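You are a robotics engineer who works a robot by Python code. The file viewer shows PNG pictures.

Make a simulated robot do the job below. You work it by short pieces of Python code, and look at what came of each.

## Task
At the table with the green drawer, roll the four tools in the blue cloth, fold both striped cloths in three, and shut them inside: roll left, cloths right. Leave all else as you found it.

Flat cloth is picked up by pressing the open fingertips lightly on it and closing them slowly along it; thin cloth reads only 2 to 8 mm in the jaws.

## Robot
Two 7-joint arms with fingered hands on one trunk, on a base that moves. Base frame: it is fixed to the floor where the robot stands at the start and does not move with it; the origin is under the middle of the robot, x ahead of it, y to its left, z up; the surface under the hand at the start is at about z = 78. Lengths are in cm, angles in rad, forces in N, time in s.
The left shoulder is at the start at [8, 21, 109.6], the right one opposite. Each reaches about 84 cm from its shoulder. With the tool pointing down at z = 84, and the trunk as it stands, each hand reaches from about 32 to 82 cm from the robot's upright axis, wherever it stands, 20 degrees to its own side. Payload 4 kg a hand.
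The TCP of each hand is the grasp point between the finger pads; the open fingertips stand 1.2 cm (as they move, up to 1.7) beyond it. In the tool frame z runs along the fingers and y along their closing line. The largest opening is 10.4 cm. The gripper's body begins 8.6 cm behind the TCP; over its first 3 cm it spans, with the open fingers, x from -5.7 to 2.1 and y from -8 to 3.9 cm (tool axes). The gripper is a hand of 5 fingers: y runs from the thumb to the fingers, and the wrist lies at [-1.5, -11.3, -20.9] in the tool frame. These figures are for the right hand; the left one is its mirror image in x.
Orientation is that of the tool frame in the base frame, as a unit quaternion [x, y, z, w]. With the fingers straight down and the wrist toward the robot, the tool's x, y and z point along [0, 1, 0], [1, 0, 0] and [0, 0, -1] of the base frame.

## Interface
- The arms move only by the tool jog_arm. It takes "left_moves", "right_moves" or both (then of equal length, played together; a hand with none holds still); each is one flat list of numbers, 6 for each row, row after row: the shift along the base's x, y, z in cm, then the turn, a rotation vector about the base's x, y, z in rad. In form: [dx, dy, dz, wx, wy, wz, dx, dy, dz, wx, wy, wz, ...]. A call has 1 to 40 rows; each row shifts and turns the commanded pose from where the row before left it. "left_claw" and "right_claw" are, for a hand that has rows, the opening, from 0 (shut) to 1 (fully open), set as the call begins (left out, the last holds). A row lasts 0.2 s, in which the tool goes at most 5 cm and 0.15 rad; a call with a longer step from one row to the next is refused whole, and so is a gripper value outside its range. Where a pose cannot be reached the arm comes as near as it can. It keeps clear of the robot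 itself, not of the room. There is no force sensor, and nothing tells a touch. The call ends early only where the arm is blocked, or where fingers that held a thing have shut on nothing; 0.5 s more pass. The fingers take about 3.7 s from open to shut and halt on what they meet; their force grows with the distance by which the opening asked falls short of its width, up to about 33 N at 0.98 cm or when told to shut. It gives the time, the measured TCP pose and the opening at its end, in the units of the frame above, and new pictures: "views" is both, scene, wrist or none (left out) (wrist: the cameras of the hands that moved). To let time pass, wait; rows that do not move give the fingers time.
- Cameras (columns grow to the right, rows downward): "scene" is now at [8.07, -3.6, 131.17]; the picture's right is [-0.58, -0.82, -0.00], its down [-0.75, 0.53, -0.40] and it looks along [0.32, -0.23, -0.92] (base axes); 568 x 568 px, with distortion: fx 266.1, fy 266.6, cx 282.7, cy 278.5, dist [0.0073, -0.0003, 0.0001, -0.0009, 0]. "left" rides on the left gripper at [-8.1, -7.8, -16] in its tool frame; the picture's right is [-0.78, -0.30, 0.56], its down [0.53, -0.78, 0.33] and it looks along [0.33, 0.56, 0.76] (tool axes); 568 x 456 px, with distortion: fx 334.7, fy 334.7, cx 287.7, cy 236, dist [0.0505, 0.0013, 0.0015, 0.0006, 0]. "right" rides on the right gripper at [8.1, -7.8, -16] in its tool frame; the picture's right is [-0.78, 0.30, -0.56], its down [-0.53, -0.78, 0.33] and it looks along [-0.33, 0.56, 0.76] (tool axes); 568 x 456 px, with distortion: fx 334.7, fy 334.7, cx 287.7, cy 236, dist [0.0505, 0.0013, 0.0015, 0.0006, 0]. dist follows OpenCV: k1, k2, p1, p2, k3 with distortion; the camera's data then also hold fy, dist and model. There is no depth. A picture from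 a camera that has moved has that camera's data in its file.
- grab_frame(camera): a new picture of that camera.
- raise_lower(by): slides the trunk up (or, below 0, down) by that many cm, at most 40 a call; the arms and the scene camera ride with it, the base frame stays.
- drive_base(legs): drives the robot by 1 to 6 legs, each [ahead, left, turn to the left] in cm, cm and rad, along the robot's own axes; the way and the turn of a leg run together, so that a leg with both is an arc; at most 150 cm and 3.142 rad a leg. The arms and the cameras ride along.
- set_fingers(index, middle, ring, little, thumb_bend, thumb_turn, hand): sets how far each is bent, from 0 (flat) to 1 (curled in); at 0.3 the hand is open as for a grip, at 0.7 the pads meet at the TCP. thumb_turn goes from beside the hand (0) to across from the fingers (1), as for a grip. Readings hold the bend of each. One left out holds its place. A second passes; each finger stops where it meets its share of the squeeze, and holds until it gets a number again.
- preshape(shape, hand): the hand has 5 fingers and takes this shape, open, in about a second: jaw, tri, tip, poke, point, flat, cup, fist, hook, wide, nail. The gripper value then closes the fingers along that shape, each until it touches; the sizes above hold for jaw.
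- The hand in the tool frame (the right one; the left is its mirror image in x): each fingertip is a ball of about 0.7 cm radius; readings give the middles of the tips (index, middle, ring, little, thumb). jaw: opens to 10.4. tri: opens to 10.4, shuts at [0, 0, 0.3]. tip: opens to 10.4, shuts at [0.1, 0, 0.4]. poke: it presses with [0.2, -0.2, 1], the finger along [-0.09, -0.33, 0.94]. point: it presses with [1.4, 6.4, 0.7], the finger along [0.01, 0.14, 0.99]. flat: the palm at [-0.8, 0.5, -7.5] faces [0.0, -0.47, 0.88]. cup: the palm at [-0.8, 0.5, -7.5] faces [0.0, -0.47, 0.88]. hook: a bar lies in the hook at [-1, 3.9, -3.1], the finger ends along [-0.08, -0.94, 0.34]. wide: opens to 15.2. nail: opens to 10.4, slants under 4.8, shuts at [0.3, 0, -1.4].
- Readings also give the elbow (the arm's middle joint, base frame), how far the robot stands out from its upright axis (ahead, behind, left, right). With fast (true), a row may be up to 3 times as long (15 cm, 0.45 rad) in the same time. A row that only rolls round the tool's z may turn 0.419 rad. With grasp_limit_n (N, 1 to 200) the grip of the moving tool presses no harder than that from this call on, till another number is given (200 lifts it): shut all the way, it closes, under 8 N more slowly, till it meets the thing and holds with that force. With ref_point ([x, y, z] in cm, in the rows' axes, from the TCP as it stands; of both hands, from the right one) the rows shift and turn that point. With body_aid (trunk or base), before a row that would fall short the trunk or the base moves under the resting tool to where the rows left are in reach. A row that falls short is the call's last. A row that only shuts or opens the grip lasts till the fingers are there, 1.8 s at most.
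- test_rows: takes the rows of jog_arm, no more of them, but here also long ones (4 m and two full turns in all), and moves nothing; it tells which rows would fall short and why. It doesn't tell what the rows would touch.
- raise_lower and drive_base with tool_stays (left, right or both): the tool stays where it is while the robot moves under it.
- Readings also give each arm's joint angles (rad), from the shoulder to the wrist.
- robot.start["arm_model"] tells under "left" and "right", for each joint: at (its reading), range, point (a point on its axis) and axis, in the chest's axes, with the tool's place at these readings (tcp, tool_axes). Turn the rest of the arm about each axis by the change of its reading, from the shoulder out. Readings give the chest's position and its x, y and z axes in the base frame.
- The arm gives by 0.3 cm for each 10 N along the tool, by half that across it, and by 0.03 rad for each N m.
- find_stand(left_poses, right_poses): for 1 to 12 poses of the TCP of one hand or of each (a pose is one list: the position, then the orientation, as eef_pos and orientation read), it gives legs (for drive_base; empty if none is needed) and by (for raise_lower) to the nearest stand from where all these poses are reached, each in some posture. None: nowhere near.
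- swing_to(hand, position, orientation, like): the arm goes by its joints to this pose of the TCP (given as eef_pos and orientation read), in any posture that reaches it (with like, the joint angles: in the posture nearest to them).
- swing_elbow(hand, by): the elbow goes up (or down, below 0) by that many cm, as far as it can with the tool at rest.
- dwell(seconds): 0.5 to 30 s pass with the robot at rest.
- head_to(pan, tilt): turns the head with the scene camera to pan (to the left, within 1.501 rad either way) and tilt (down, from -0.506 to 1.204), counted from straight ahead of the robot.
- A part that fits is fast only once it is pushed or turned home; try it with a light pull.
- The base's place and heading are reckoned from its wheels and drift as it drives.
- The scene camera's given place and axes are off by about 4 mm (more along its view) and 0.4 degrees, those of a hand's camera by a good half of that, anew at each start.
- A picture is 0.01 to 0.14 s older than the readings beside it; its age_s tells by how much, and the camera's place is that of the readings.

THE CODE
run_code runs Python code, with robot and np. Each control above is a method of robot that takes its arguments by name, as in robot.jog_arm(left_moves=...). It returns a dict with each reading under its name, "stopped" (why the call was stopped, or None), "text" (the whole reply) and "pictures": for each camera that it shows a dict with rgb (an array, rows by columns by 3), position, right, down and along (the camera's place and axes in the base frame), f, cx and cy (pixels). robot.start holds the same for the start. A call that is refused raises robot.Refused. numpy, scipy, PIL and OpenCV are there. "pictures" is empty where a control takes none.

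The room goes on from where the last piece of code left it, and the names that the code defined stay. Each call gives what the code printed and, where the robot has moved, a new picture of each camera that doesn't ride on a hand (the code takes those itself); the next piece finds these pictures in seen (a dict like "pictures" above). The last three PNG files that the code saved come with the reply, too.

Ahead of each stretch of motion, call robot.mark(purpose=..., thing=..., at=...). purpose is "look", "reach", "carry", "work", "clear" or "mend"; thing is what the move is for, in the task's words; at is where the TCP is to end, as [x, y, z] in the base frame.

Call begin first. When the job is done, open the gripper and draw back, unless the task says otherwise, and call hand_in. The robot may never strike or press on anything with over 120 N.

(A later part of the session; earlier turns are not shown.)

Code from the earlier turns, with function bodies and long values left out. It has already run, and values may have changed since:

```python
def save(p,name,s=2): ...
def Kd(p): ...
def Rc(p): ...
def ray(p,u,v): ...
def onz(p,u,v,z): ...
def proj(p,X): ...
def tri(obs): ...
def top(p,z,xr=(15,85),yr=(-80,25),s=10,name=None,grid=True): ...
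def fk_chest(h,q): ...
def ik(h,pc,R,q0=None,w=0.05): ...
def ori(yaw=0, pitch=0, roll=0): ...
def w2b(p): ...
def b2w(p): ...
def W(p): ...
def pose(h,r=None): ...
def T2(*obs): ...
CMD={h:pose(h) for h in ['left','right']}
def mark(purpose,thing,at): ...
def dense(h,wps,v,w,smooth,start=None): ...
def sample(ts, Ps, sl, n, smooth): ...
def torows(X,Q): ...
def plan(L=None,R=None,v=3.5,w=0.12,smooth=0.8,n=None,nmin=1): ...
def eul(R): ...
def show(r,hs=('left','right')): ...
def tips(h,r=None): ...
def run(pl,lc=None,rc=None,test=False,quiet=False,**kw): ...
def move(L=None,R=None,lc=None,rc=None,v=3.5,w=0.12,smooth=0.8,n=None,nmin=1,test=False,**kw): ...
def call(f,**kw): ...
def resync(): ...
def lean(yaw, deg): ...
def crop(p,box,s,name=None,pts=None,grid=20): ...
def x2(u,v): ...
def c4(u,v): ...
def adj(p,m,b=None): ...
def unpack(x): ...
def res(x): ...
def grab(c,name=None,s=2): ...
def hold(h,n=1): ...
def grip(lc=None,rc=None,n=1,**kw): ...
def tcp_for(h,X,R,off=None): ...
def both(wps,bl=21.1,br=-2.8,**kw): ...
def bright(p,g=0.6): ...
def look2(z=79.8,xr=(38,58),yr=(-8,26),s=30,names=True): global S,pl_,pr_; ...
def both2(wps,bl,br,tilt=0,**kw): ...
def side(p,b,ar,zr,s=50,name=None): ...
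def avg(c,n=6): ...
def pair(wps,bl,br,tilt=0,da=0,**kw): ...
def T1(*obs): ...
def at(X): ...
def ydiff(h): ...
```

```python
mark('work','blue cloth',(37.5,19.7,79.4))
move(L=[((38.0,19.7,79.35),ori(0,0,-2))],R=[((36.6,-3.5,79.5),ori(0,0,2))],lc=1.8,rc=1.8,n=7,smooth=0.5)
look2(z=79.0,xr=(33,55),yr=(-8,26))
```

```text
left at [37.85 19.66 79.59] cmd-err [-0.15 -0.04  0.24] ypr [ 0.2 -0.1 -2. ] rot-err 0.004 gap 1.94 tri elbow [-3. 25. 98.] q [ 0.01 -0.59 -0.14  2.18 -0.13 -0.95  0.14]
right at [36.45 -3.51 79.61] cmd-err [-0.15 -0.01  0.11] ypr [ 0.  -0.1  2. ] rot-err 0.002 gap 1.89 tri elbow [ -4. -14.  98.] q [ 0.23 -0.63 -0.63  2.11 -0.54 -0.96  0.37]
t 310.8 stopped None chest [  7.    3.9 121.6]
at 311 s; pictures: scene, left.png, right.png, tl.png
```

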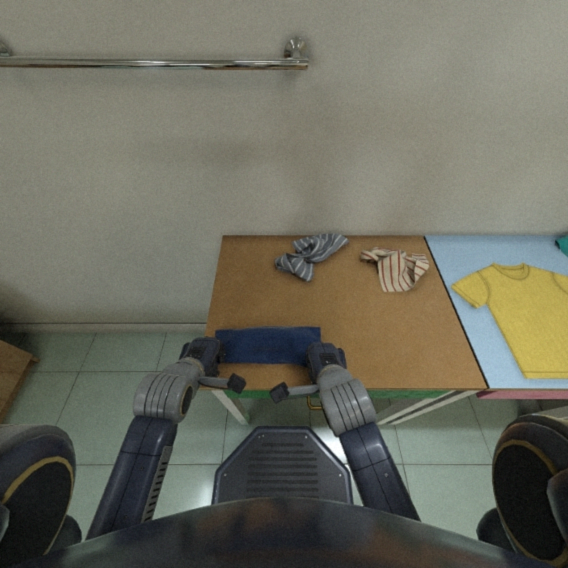

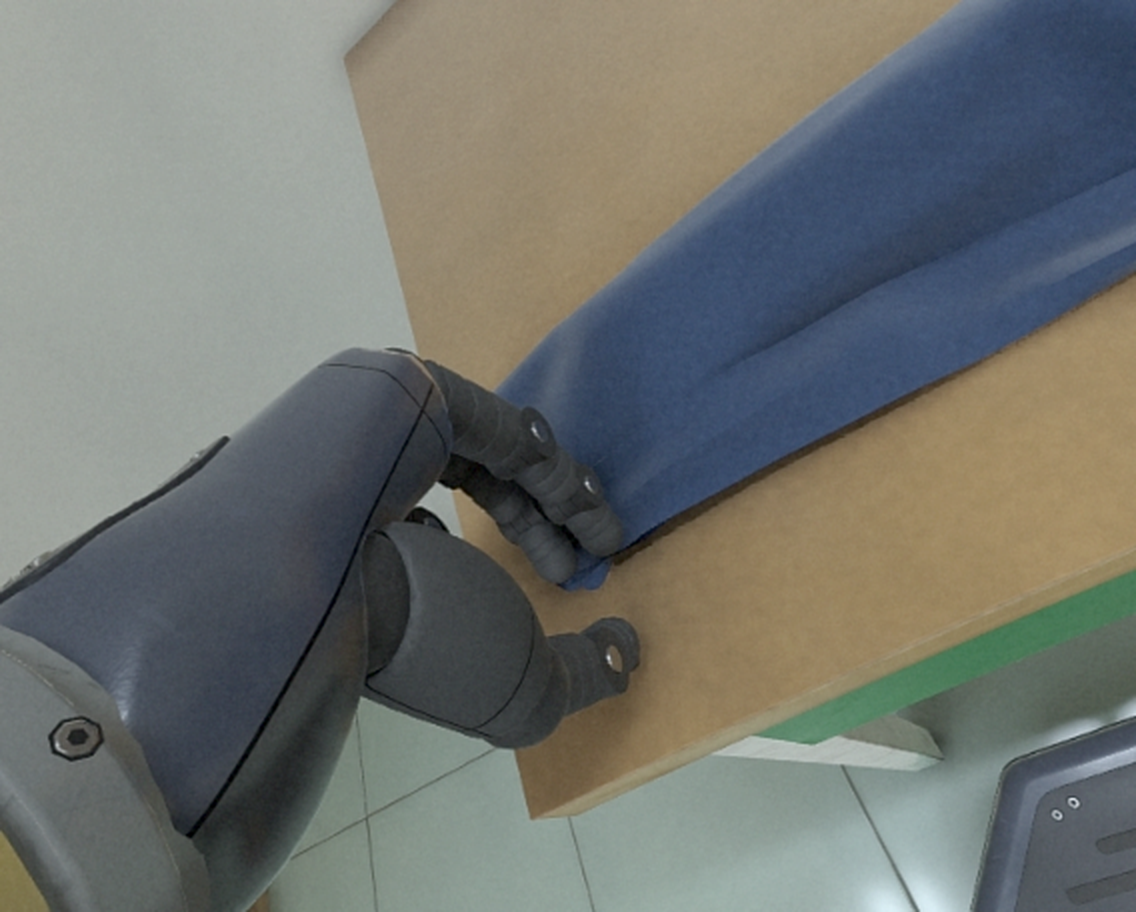

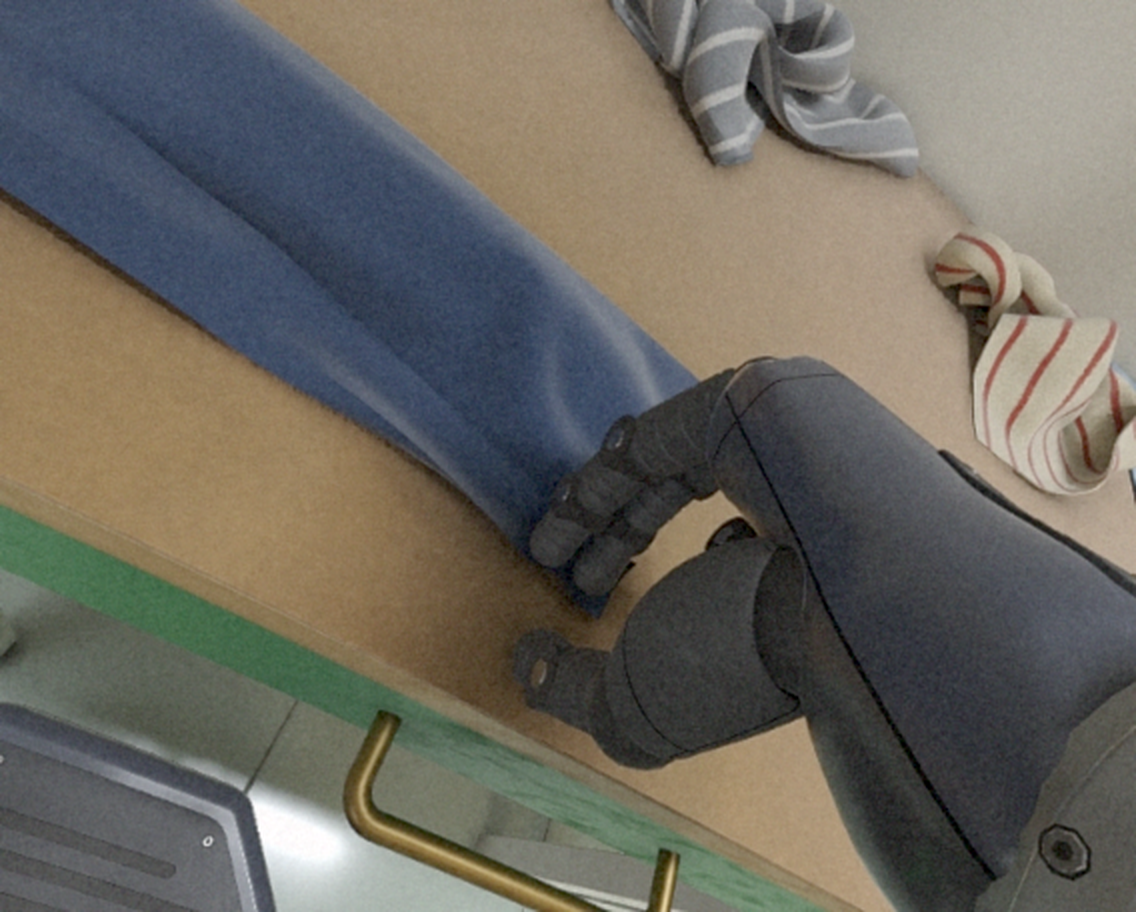

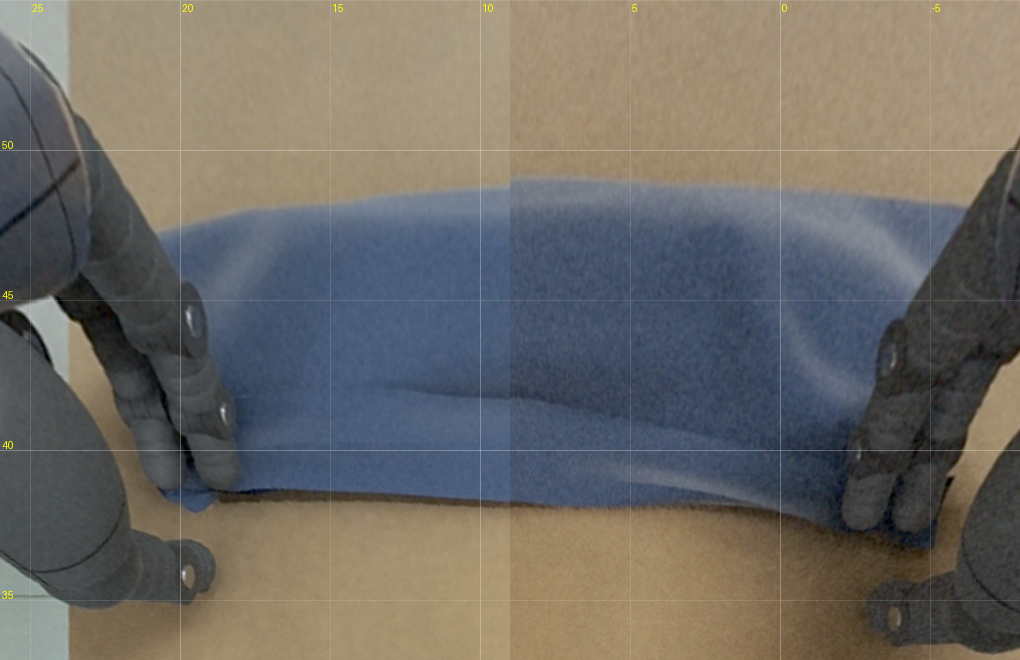

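```python
move(L=[((35.4,19.7,79.25),ori(0,-3,-2))],R=[((34.4,-3.5,79.45),ori(0,-3,2))],v=0.7,smooth=0.5)
look2(z=78.8,xr=(31,53),yr=(-8,26))
```

```text
left at [35.24 19.67 79.51] cmd-err [-0.16 -0.03  0.26] ypr [-0.  -3.  -2.1] rot-err 0.002 gap 1.94 tri elbow [-5. 25. 99.] q [ 0.   -0.66 -0.14  2.22 -0.13 -0.97  0.14]
right at [34.25 -3.5  79.52] cmd-err [-0.15 -0.    0.07] ypr [-0.1 -3.   1.9] rot-err 0.002 gap 1.89 tri elbow [ -5. -14.  99.] q [ 0.22 -0.68 -0.63  2.14 -0.55 -0.99  0.36]
t 312.1 stopped None chest [  7.    3.9 121.6]
at 312 s; pictures: scene, left.png, right.png, tl.png
```

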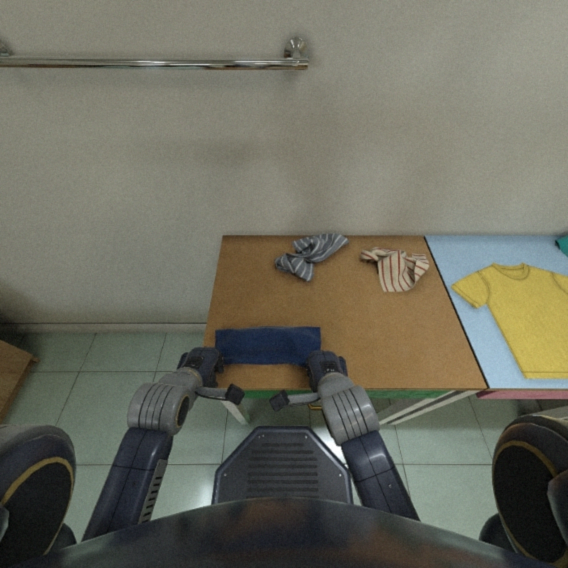

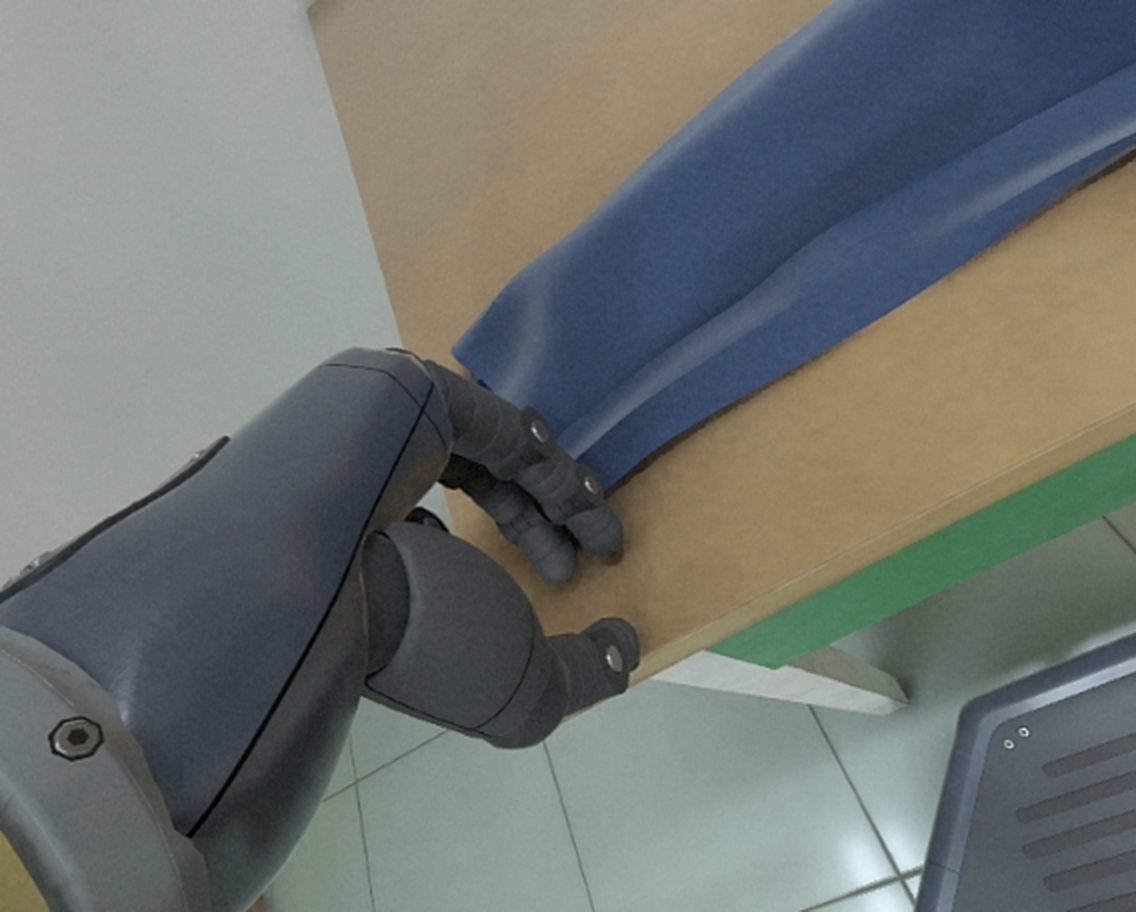

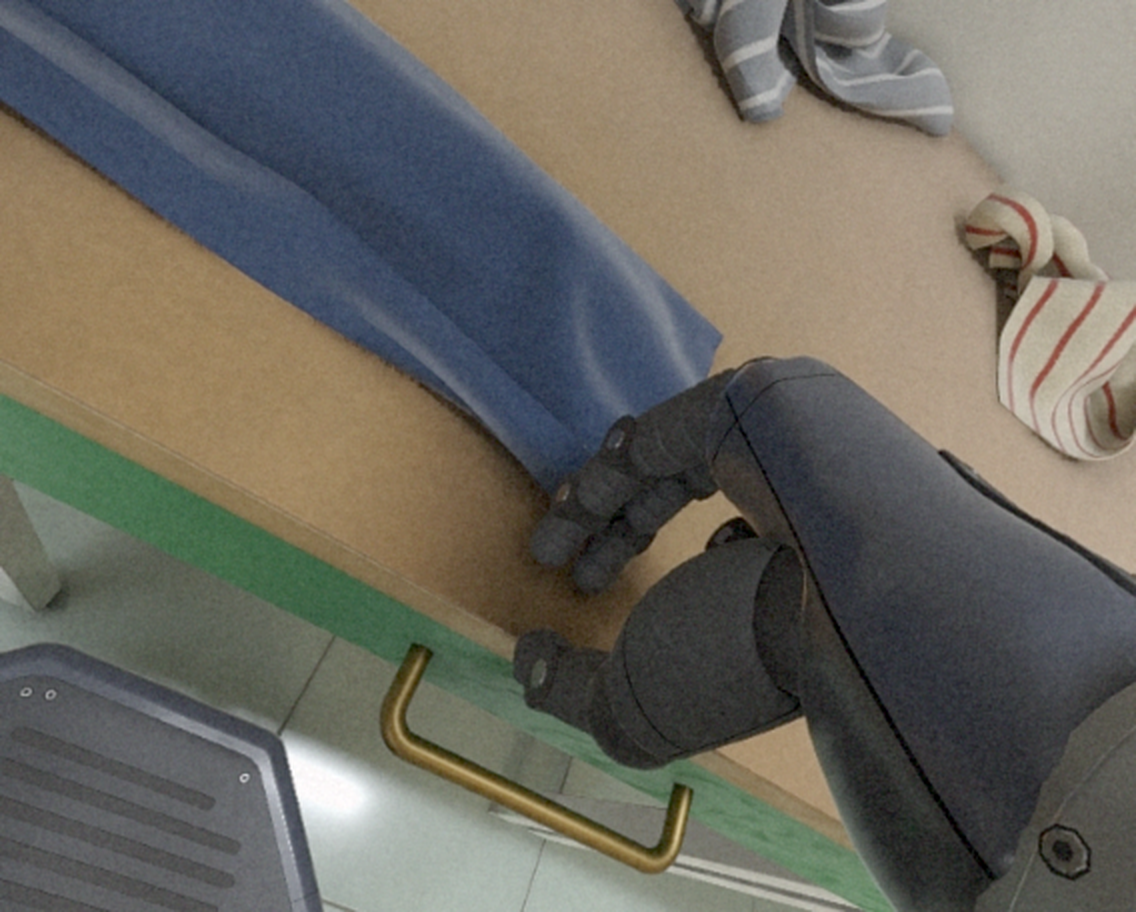

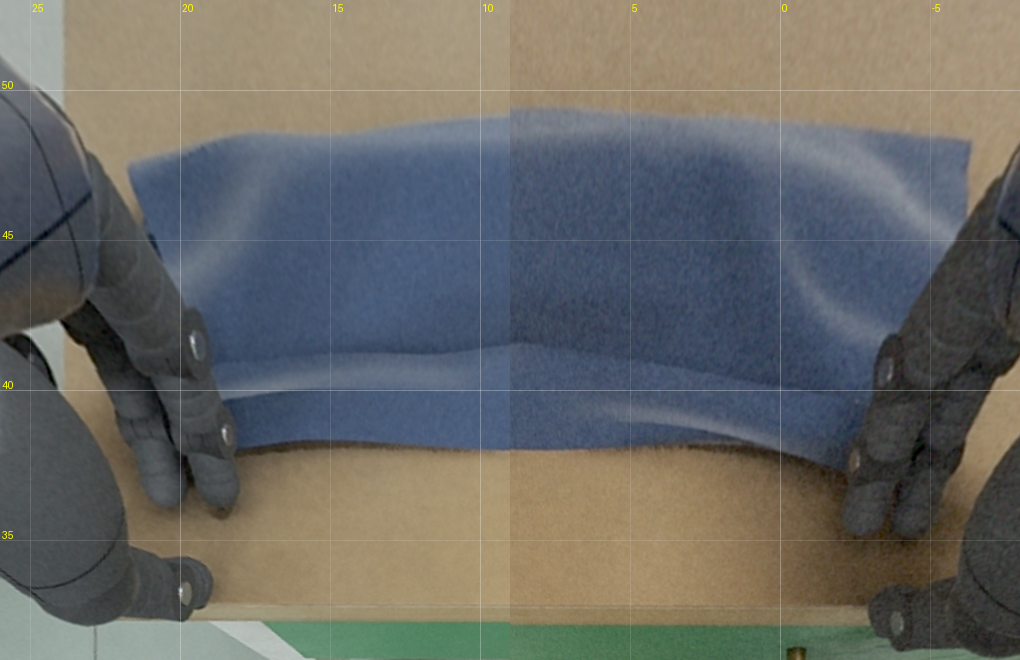

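```python
HANDLE_R1=avg('right',4); HANDLE_L1=avg('left',4); HANDLE_S1=avg('scene',4)
mark('clear','blue cloth',(46,21,94))
move(L=[((35.6,19.9,83),ori(0,-5,-2)),((45,20.5,93),ori(0,-8,-2))],R=[((34.6,-3.7,83),ori(0,-5,2)),((45,-10,93),ori(0,-8,2))],v=3,smooth=0.6)
look2(z=79.5,xr=(33,55),yr=(-8,26))
S=avg('scene',4)
crop(bright(S,.7),(190,215,450,400),4,'c1.png',grid=20)
```

```text
left at [44.79 20.4  93.19] cmd-err [-0.21 -0.1   0.19] ypr [ 0.2 -7.9 -2.2] rot-err 0.006 gap 1.92 tri elbow [18. 25. 92.] q [ 0.05  0.16 -0.16  2.26 -0.   -1.9   0.13]
right at [44.84 -9.96 93.05] cmd-err [-0.16  0.04  0.05] ypr [-0.1 -7.8  1.8] rot-err 0.004 gap 1.9 tri elbow [ 19. -21.  92.] q [ 0.47  0.24 -0.76  2.23  0.04 -1.9   0.35]
t 315.0 stopped None chest [  7.2   3.9 121.6]
at 315 s; pictures: scene, right.png, tl.png, c1.png
```

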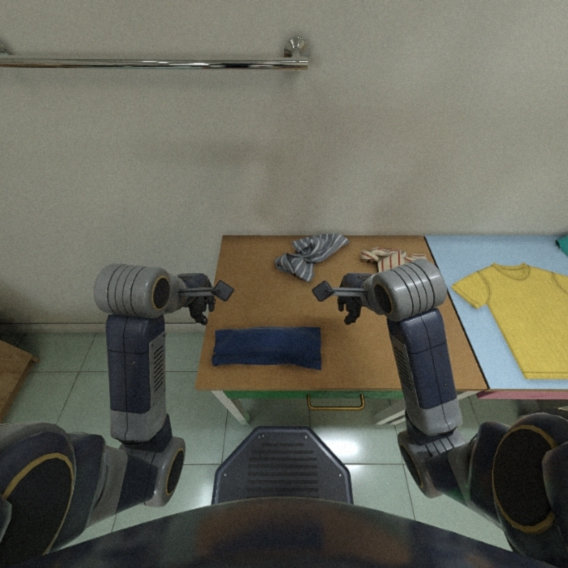

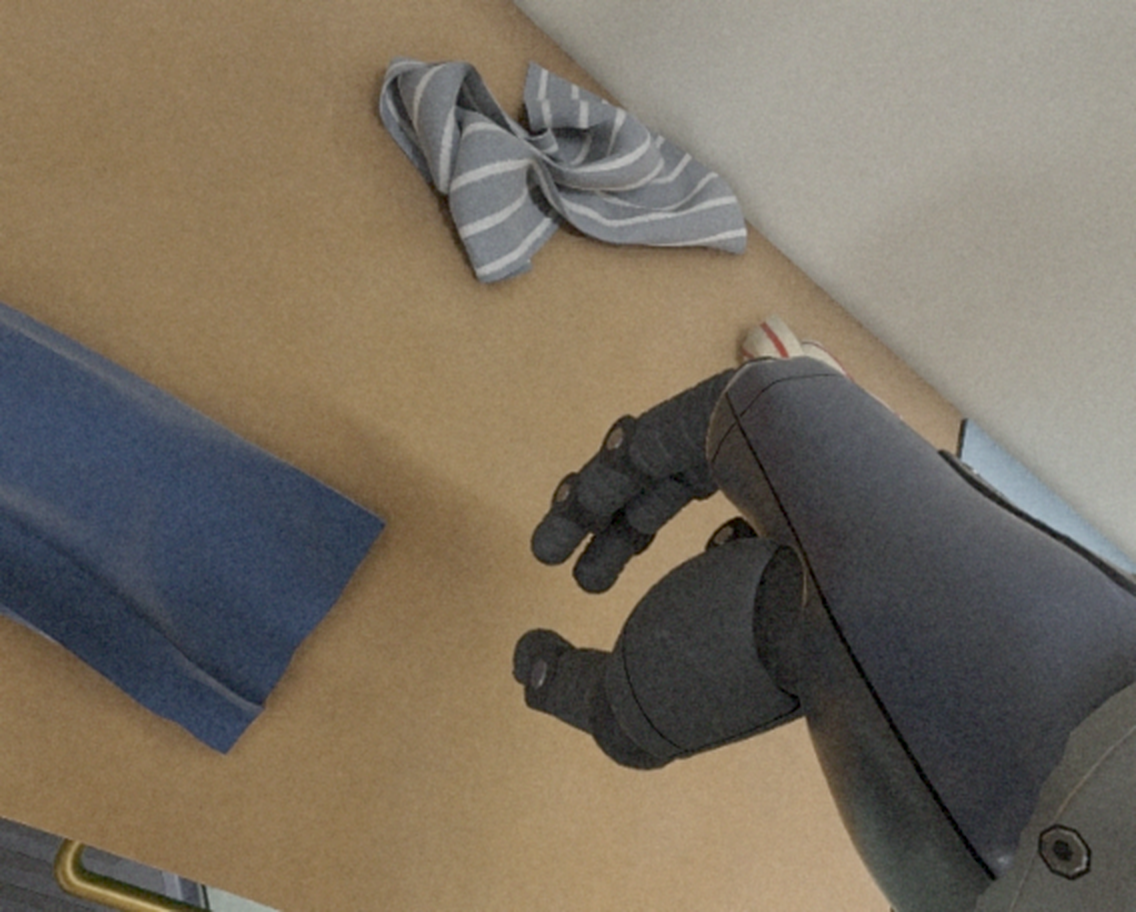

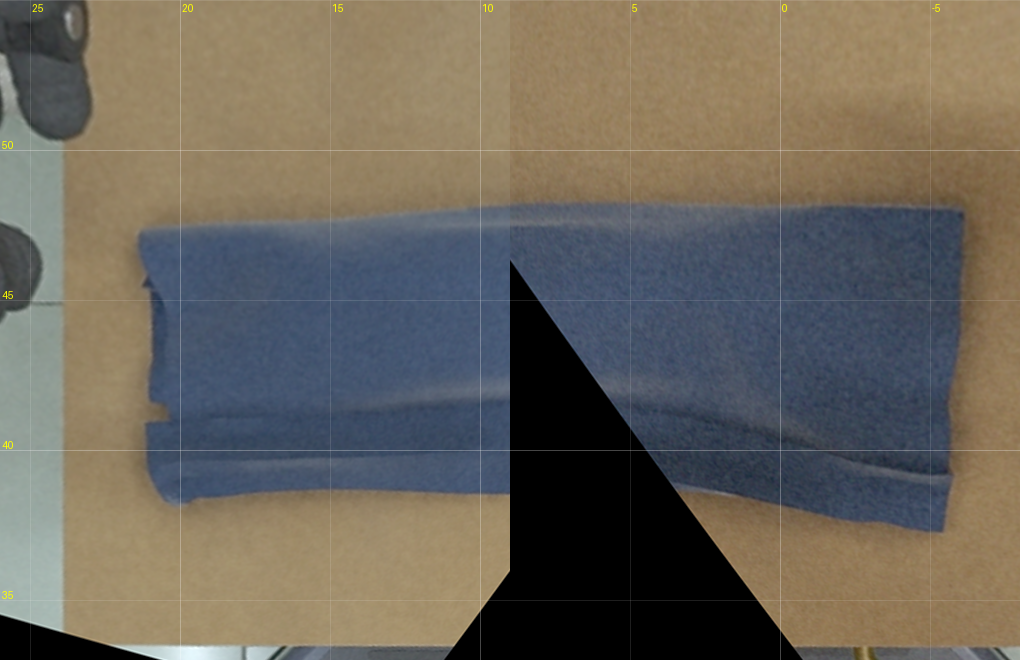

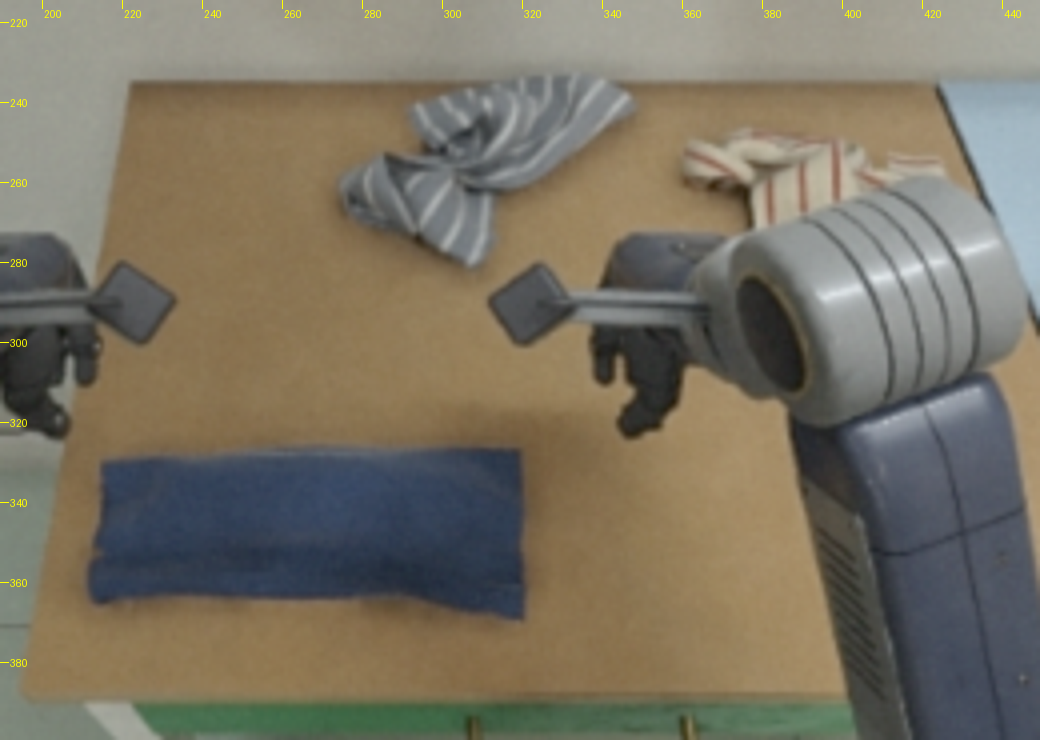

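```python
mark('reach','blue cloth',(45.1,9.2,79.7))
call('preshape',shape='jaw',hand='left')
move(L=[((45.3,12,89),ori(0,-4,-1)),((45.3,9.3,84.5),ori(0,0,0))],R=[((48,-21,93),ori(0,-6,2))],lc=7.2,v=2.5,smooth=0.6,nmin=7)
pl_=grab('left'); save(bright(pl_,.7),'left.png')
top(bright(pl_),79.5,xr=(35,53),yr=(-8,24),s=30,name='tl.png')
print(tips('left'))
```

```text
left at [45.13  9.24 84.77] cmd-err [-0.17 -0.06  0.27] ypr [ 0.1  0.  -0.2] rot-err 0.004 gap 7.1 jaw elbow [12. 26. 92.] q [-0.22 -0.05 -0.4   2.04 -0.38 -1.44  0.57]
right at [ 47.84 -21.02  93.06] cmd-err [-0.16 -0.02  0.06] ypr [ 0.2 -6.1  2.2] rot-err 0.005 gap 1.9 tri elbow [ 19. -23.  92.] q [ 0.77  0.28 -0.58  2.14  0.28 -1.82 -0.02]
t 318.8 stopped None chest [  7.2   3.8 121.6]
[[49.46  8.55 84.39]
 [49.41 10.34 84.33]
 [49.42 12.   84.79]
 [49.58 13.47 85.97]
 [40.73  9.19 84.39]]
at 319 s; pictures: scene, left.png, tl.png
```

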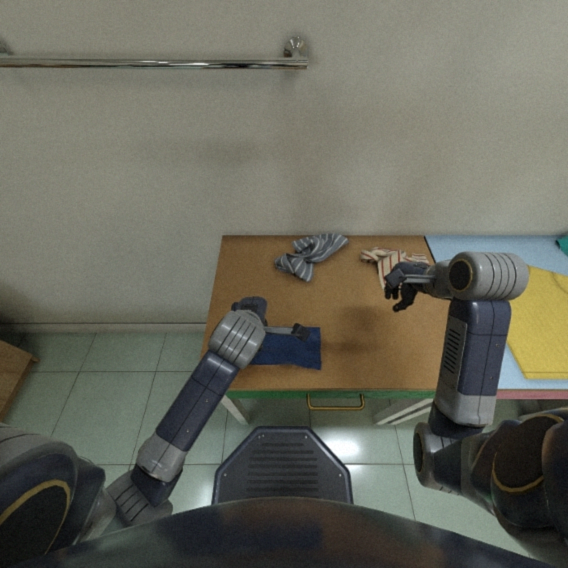

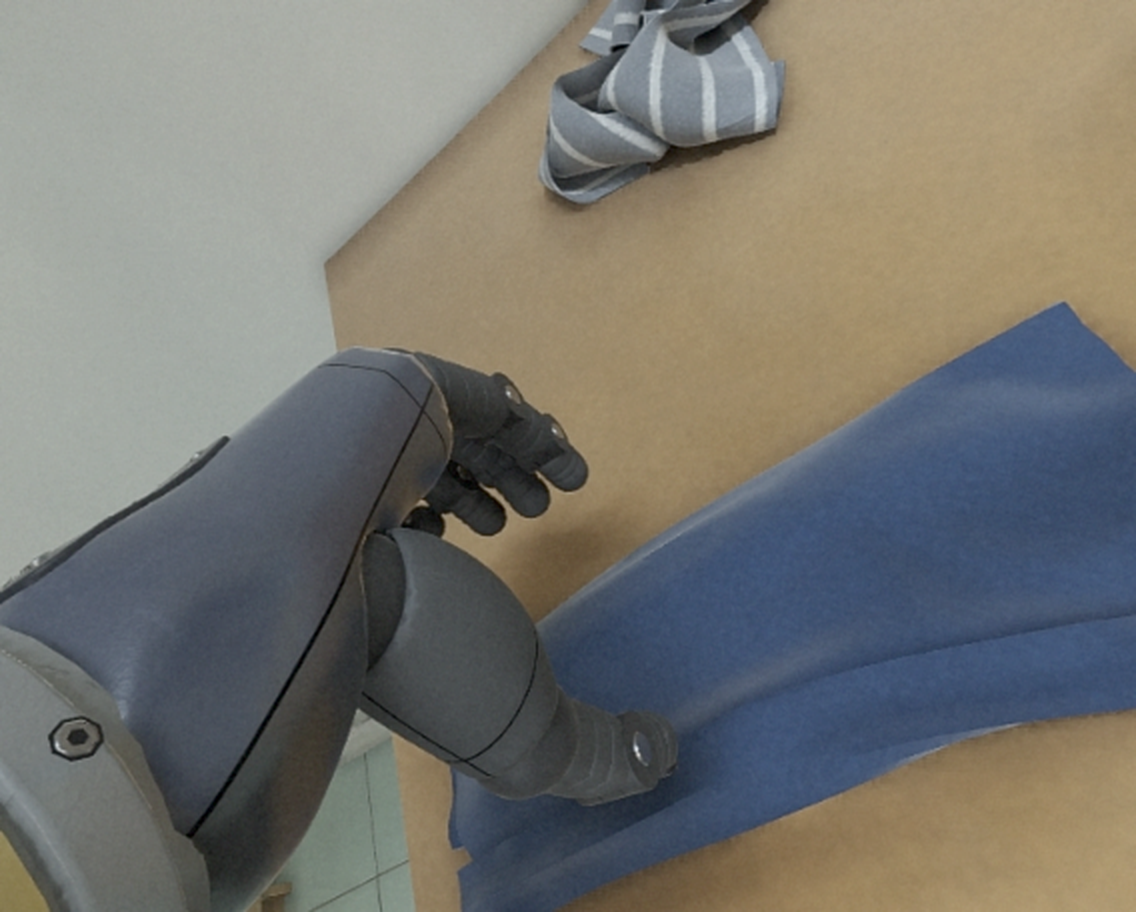

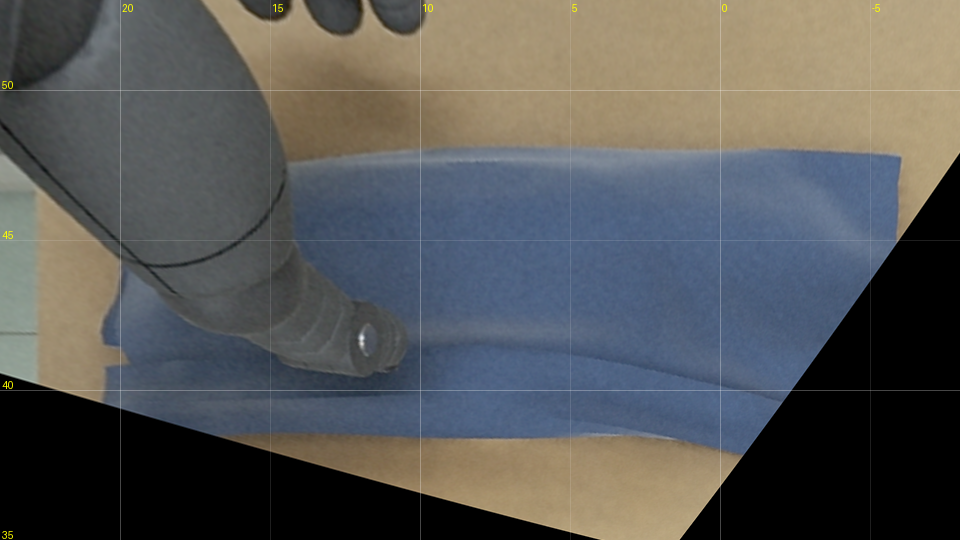

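```python
move(L=[((45.3,9.3,79.45),ori(0,0,0))],v=1.2,smooth=0.5)
pl_=grab('left'); save(bright(pl_,.7),'c1.png')
grip(lc=2.8,n=9,grasp_limit_n=4)
pl_=grab('left'); save(bright(pl_,.7),'left.png')
top(bright(pl_),79.5,xr=(35,53),yr=(-8,24),s=30,name='tl.png')
print(tips('left'))
```

```text
left at [45.12  9.27 79.65] cmd-err [-0.18 -0.03  0.2 ] ypr [ 0.1 -0.1 -0.1] rot-err 0.003 gap 7.1 jaw elbow [10. 27. 92.] q [-0.22 -0.13 -0.39  1.91 -0.41 -1.25  0.61]
t 320.3 stopped None chest [  7.2   3.8 121.6]
left at [45.1   9.24 79.71] cmd-err [-0.2  -0.06  0.26] ypr [ 0.  -0.1 -0.1] rot-err 0.002 gap 4.49 jaw elbow [10. 27. 92.] q [-0.22 -0.13 -0.39  1.91 -0.41 -1.25  0.61]
t 322.9 stopped None chest [  7.1   3.8 121.6]
[[47.83  8.64 79.28]
 [47.71 10.32 79.3 ]
 [47.68 12.09 79.69]
 [47.43 13.66 80.93]
 [41.52  9.24 79.44]]
at 323 s; pictures: scene, c1.png, left.png, tl.png
```

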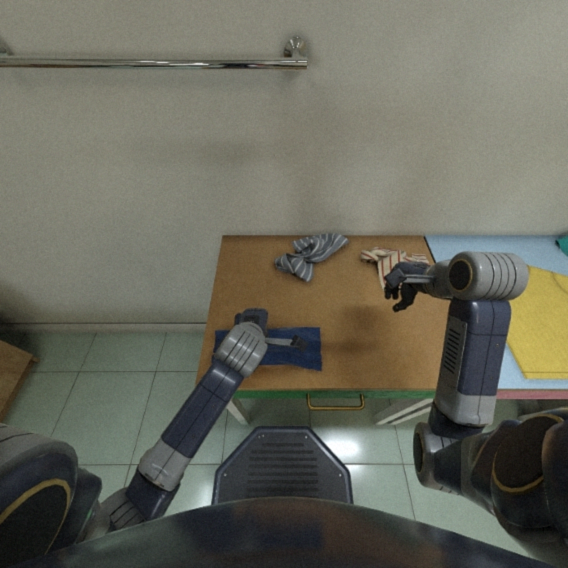

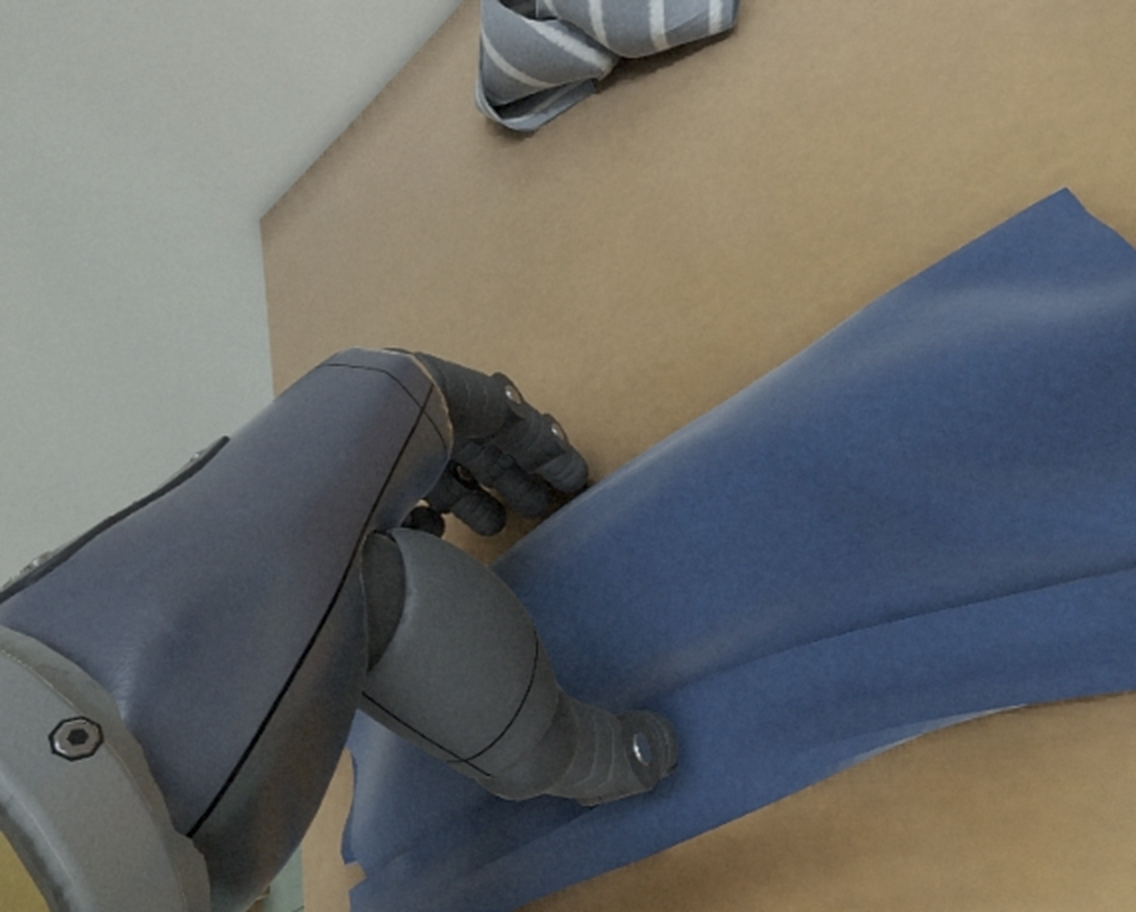

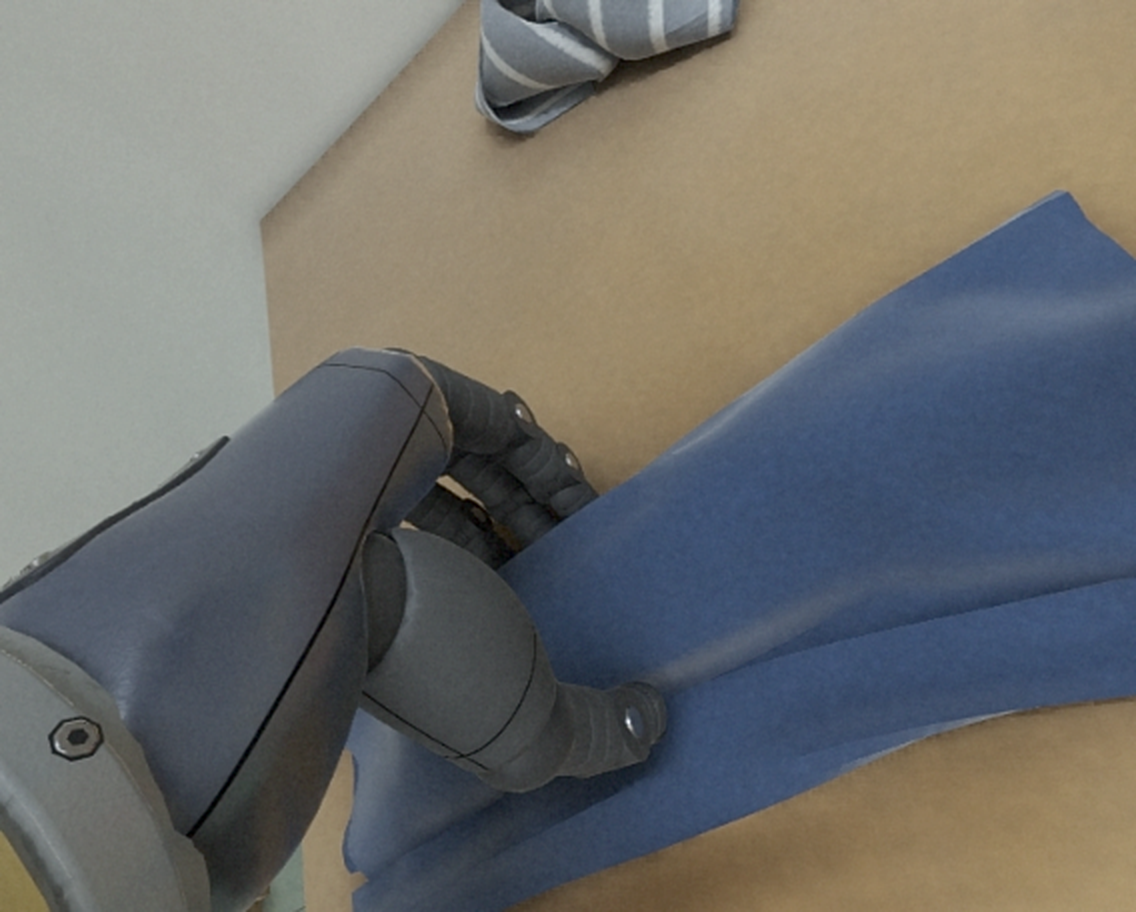

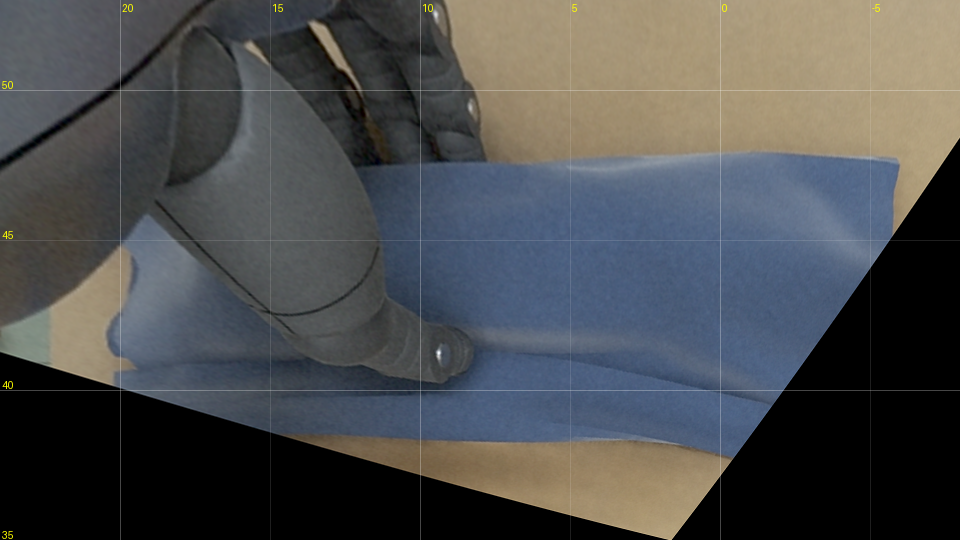

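```python
mark('work','blue cloth',(47.5,9.8,86.5))
move(L=[((45.4,9.3,82),ori(0,0,0)),((47.5,9.8,86.5),ori(0,0,0))],v=1.2,smooth=0.5)
pl_=grab('left'); save(bright(pl_,.7),'left.png')
pr_=grab('right'); save(bright(pr_,.7),'right.png')
S=avg('scene',4)
crop(bright(S,.6),(190,290,340,390),7,'c1.png',grid=10)
print(tips('left'))
```

```text
STOPPED time: 324.7
left_eef_pos: [46.79, -6.77, 84.54]
left_orientation: [0.818, 0.575, -0.002, 0.0]
left_finger_gap: 2.95
left_shape: jaw
left_bend: [0.59, 0.59, 0.59, 0.59, 0.58, 1.0]
left_fingertips: [[-0.68, 2.12, 0.41], [1.09, 2.1, 0.43], [2.74, 2.09, 0.02], [4.41, 2.33, -1.23], [-0.01, -2.37, 0.32]]
left_joint angles: [-0.209, -0.023, -0.387, 2.004, -0.358, -1.435, 0.552]
left_elbow: [20.9, 20.2, 91.7]
right_eef_pos: [37.88, -36.0, 93.06]
right_orientation: [0.815, 0.576, -0.015, -0.054]
right_finger_gap: 1.9
right_shape: tri
right_bend: [0.63, 0.63, 0.95, 0.96, 0.62, 1.0]
right_fingertips: [[0.88, 1.58, 0.4], [-0.92, 1.58, 0.39], [-2.54, -0.75, -5.45], [-3.57, -0.82, -6.21], [0.03, -1.74, 0.28]]
right_joint angles: [0.773, 0.283, -0.583, 2.138, 0.284, -1.824, -0.016]
right_elbow: [10.1, -27.8, 92.3]
left joints allow a turn about the tool's z of: [4.363, -0.873]
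trunk travel left (down, up): [-59.1, 24.9]
robot x, y, heading: [7.64, 1.46, -0.351]
stands out: [47.0, 27.0, 29.0, 32.0]
chest position: [8.06, 1.16, 121.61]
chest axes: [[0.9391, -0.3436, -0.0017], [0.3436, 0.9391, 0.0005], [0.0014, -0.001, 1.0]]
head pan, tilt: [0.002, 0.951]
stopped in row 6 (left hand): the held thing left the tool; the commanded pose is now the measured one
left at [46.31  9.5  84.54] cmd-err [-1.19 -0.3  -1.96] ypr [ 0.  -0.1 -0.2] rot-err 0.004 gap 2.95 jaw elbow [13. 26. 92.] q [-0.21 -0.02 -0.39  2.   -0.36 -1.44  0.55]
t 324.7 stopped stopped in row 6 (left hand): the held thing left the tool; the commanded pose is now the measured one chest [  7.2   3.8 121.6]
[[48.43  8.82 84.13]
 [48.41 10.59 84.1 ]
 [48.4  12.24 84.51]
 [48.64 13.91 85.75]
 [43.94  9.49 84.23]]
at 325 s; pictures: scene, left.png, right.png, c1.png
```

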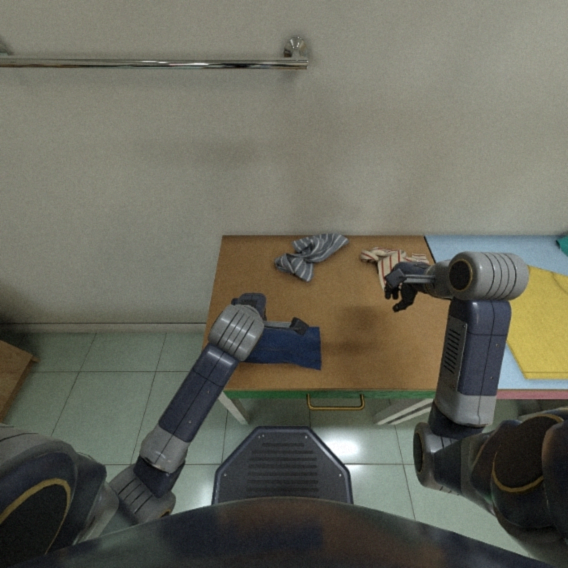

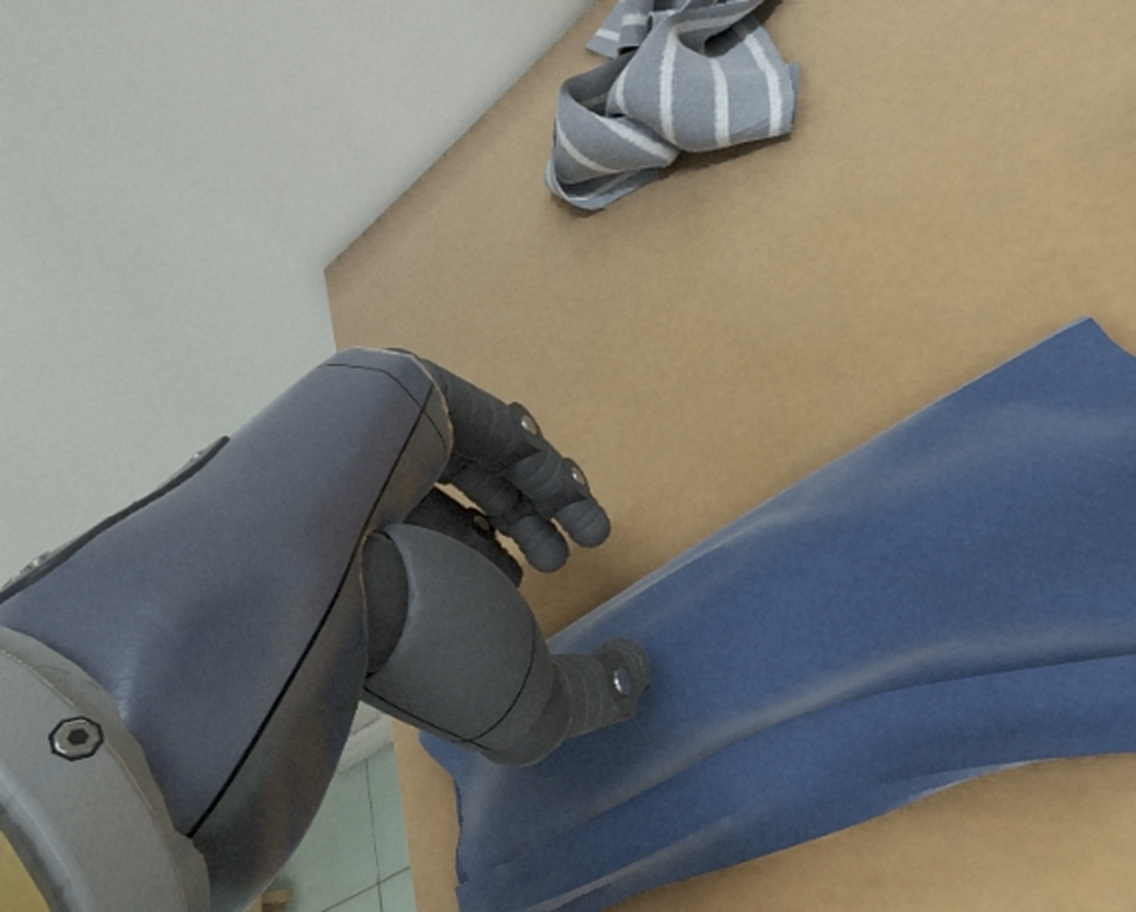

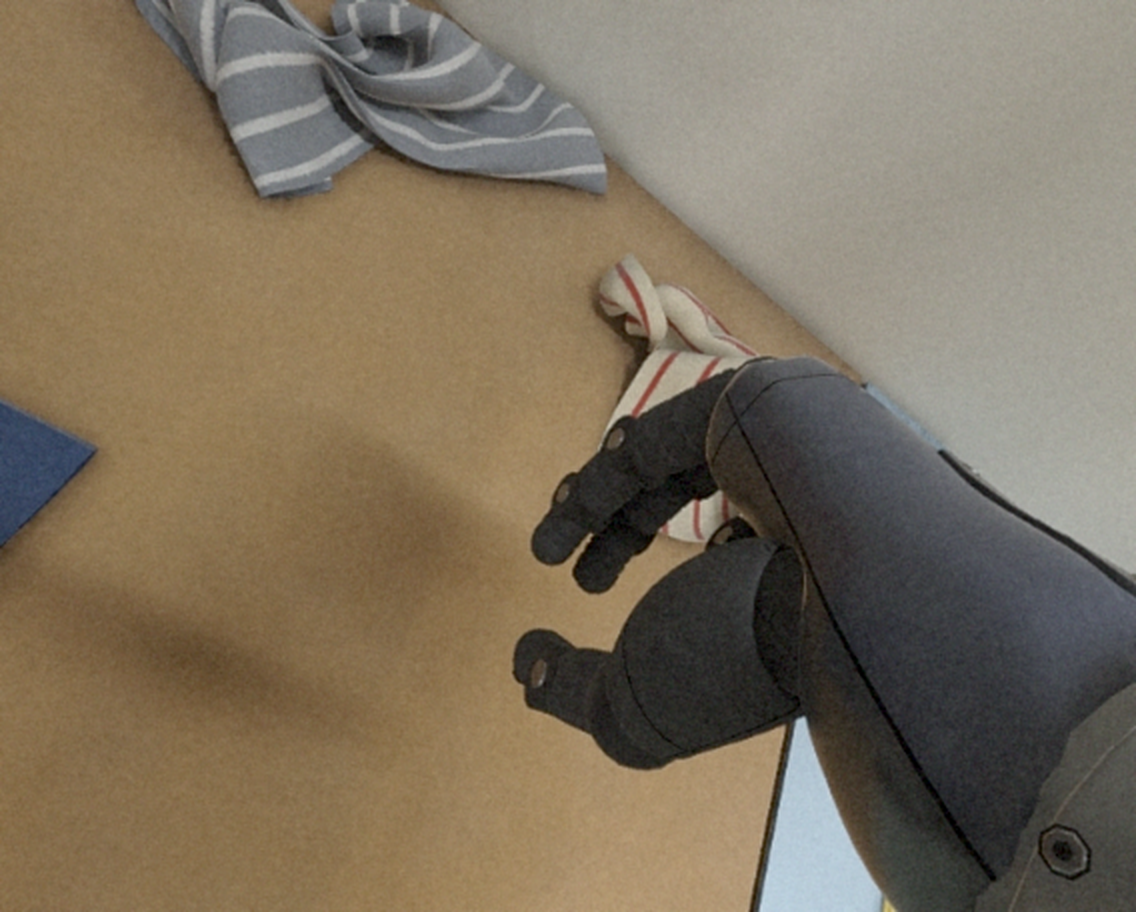

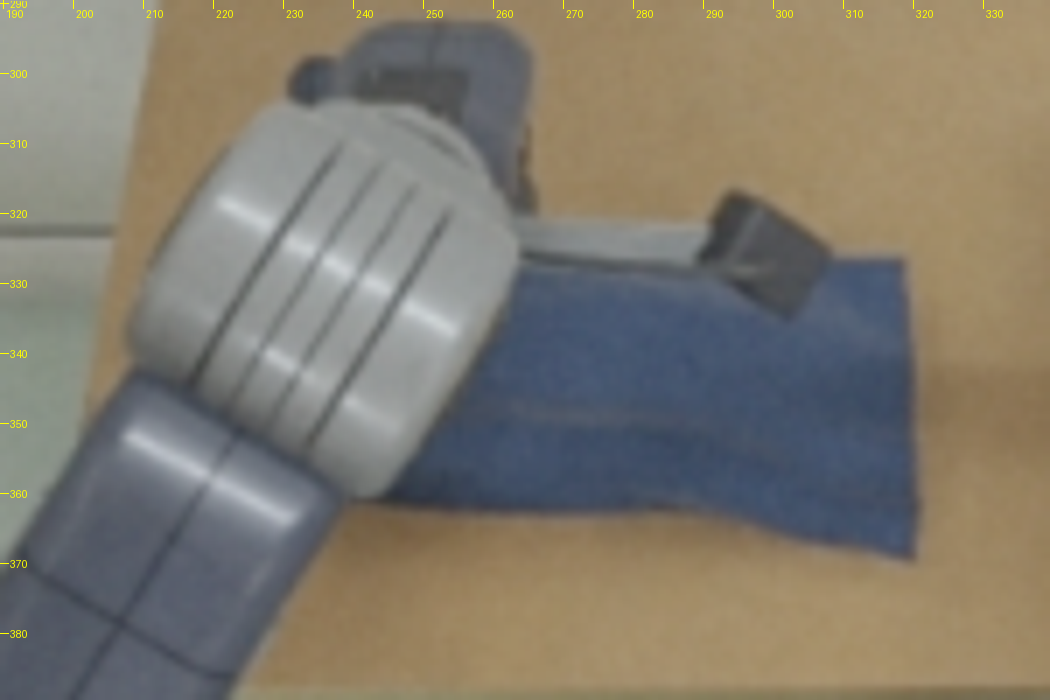

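```python
mark('mend','blue cloth',(45.4,9.3,79.2))
CMD['left']=(CMD['left'][0],ori(0,0,0))
move(L=[((45.5,9.3,83.2),ori(0,0,0))],lc=6.6,n=7)
move(L=[((45.45,9.3,78.95),ori(0,0.5,0))],v=1.1,smooth=0.5)
pl_=grab('left'); crop(bright(pl_,.6),(200,200,450,450),4,'c1.png',grid=10)
print(tips('left'))
grip(lc=2.8,n=9,grasp_limit_n=5)
pl_=grab('left'); crop(bright(pl_,.6),(200,200,450,450),4,'c2.png',grid=10)
print(tips('left'))
```

```text
left at [45.47  9.3  83.15] cmd-err [-0.03  0.   -0.05] ypr [ 0.  -0.1 -0.1] rot-err 0.002 gap 6.5 jaw elbow [11. 26. 92.] q [-0.22 -0.07 -0.39  1.99 -0.38 -1.38  0.58]
t 327.0 stopped None chest [  7.2   3.8 121.6]
left at [45.46  9.28 79.19] cmd-err [ 0.01 -0.02  0.24] ypr [ 0.   0.3 -0.1] rot-err 0.003 gap 6.5 jaw elbow [10. 27. 92.] q [-0.21 -0.13 -0.38  1.89 -0.41 -1.23  0.61]
t 328.2 stopped None chest [  7.1   3.8 121.6]
[[49.49  8.66 78.82]
 [49.48 10.4  78.78]
 [49.52 12.01 79.28]
 [49.76 13.48 80.39]
 [41.36  9.3  78.92]]
left at [45.49  9.29 79.22] cmd-err [ 0.04 -0.01  0.27] ypr [ 0.   0.3 -0.1] rot-err 0.003 gap 4.55 jaw elbow [10. 27. 92.] q [-0.21 -0.13 -0.38  1.89 -0.41 -1.23  0.61]
t 331.1 stopped None chest [  7.1   3.8 121.6]
[[48.29  8.71 78.79]
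 [48.15 10.46 78.73]
 [48.11 12.04 79.27]
 [47.76 13.6  80.46]
 [41.83  9.23 78.91]]
at 331 s; pictures: scene, c1.png, c2.png
```

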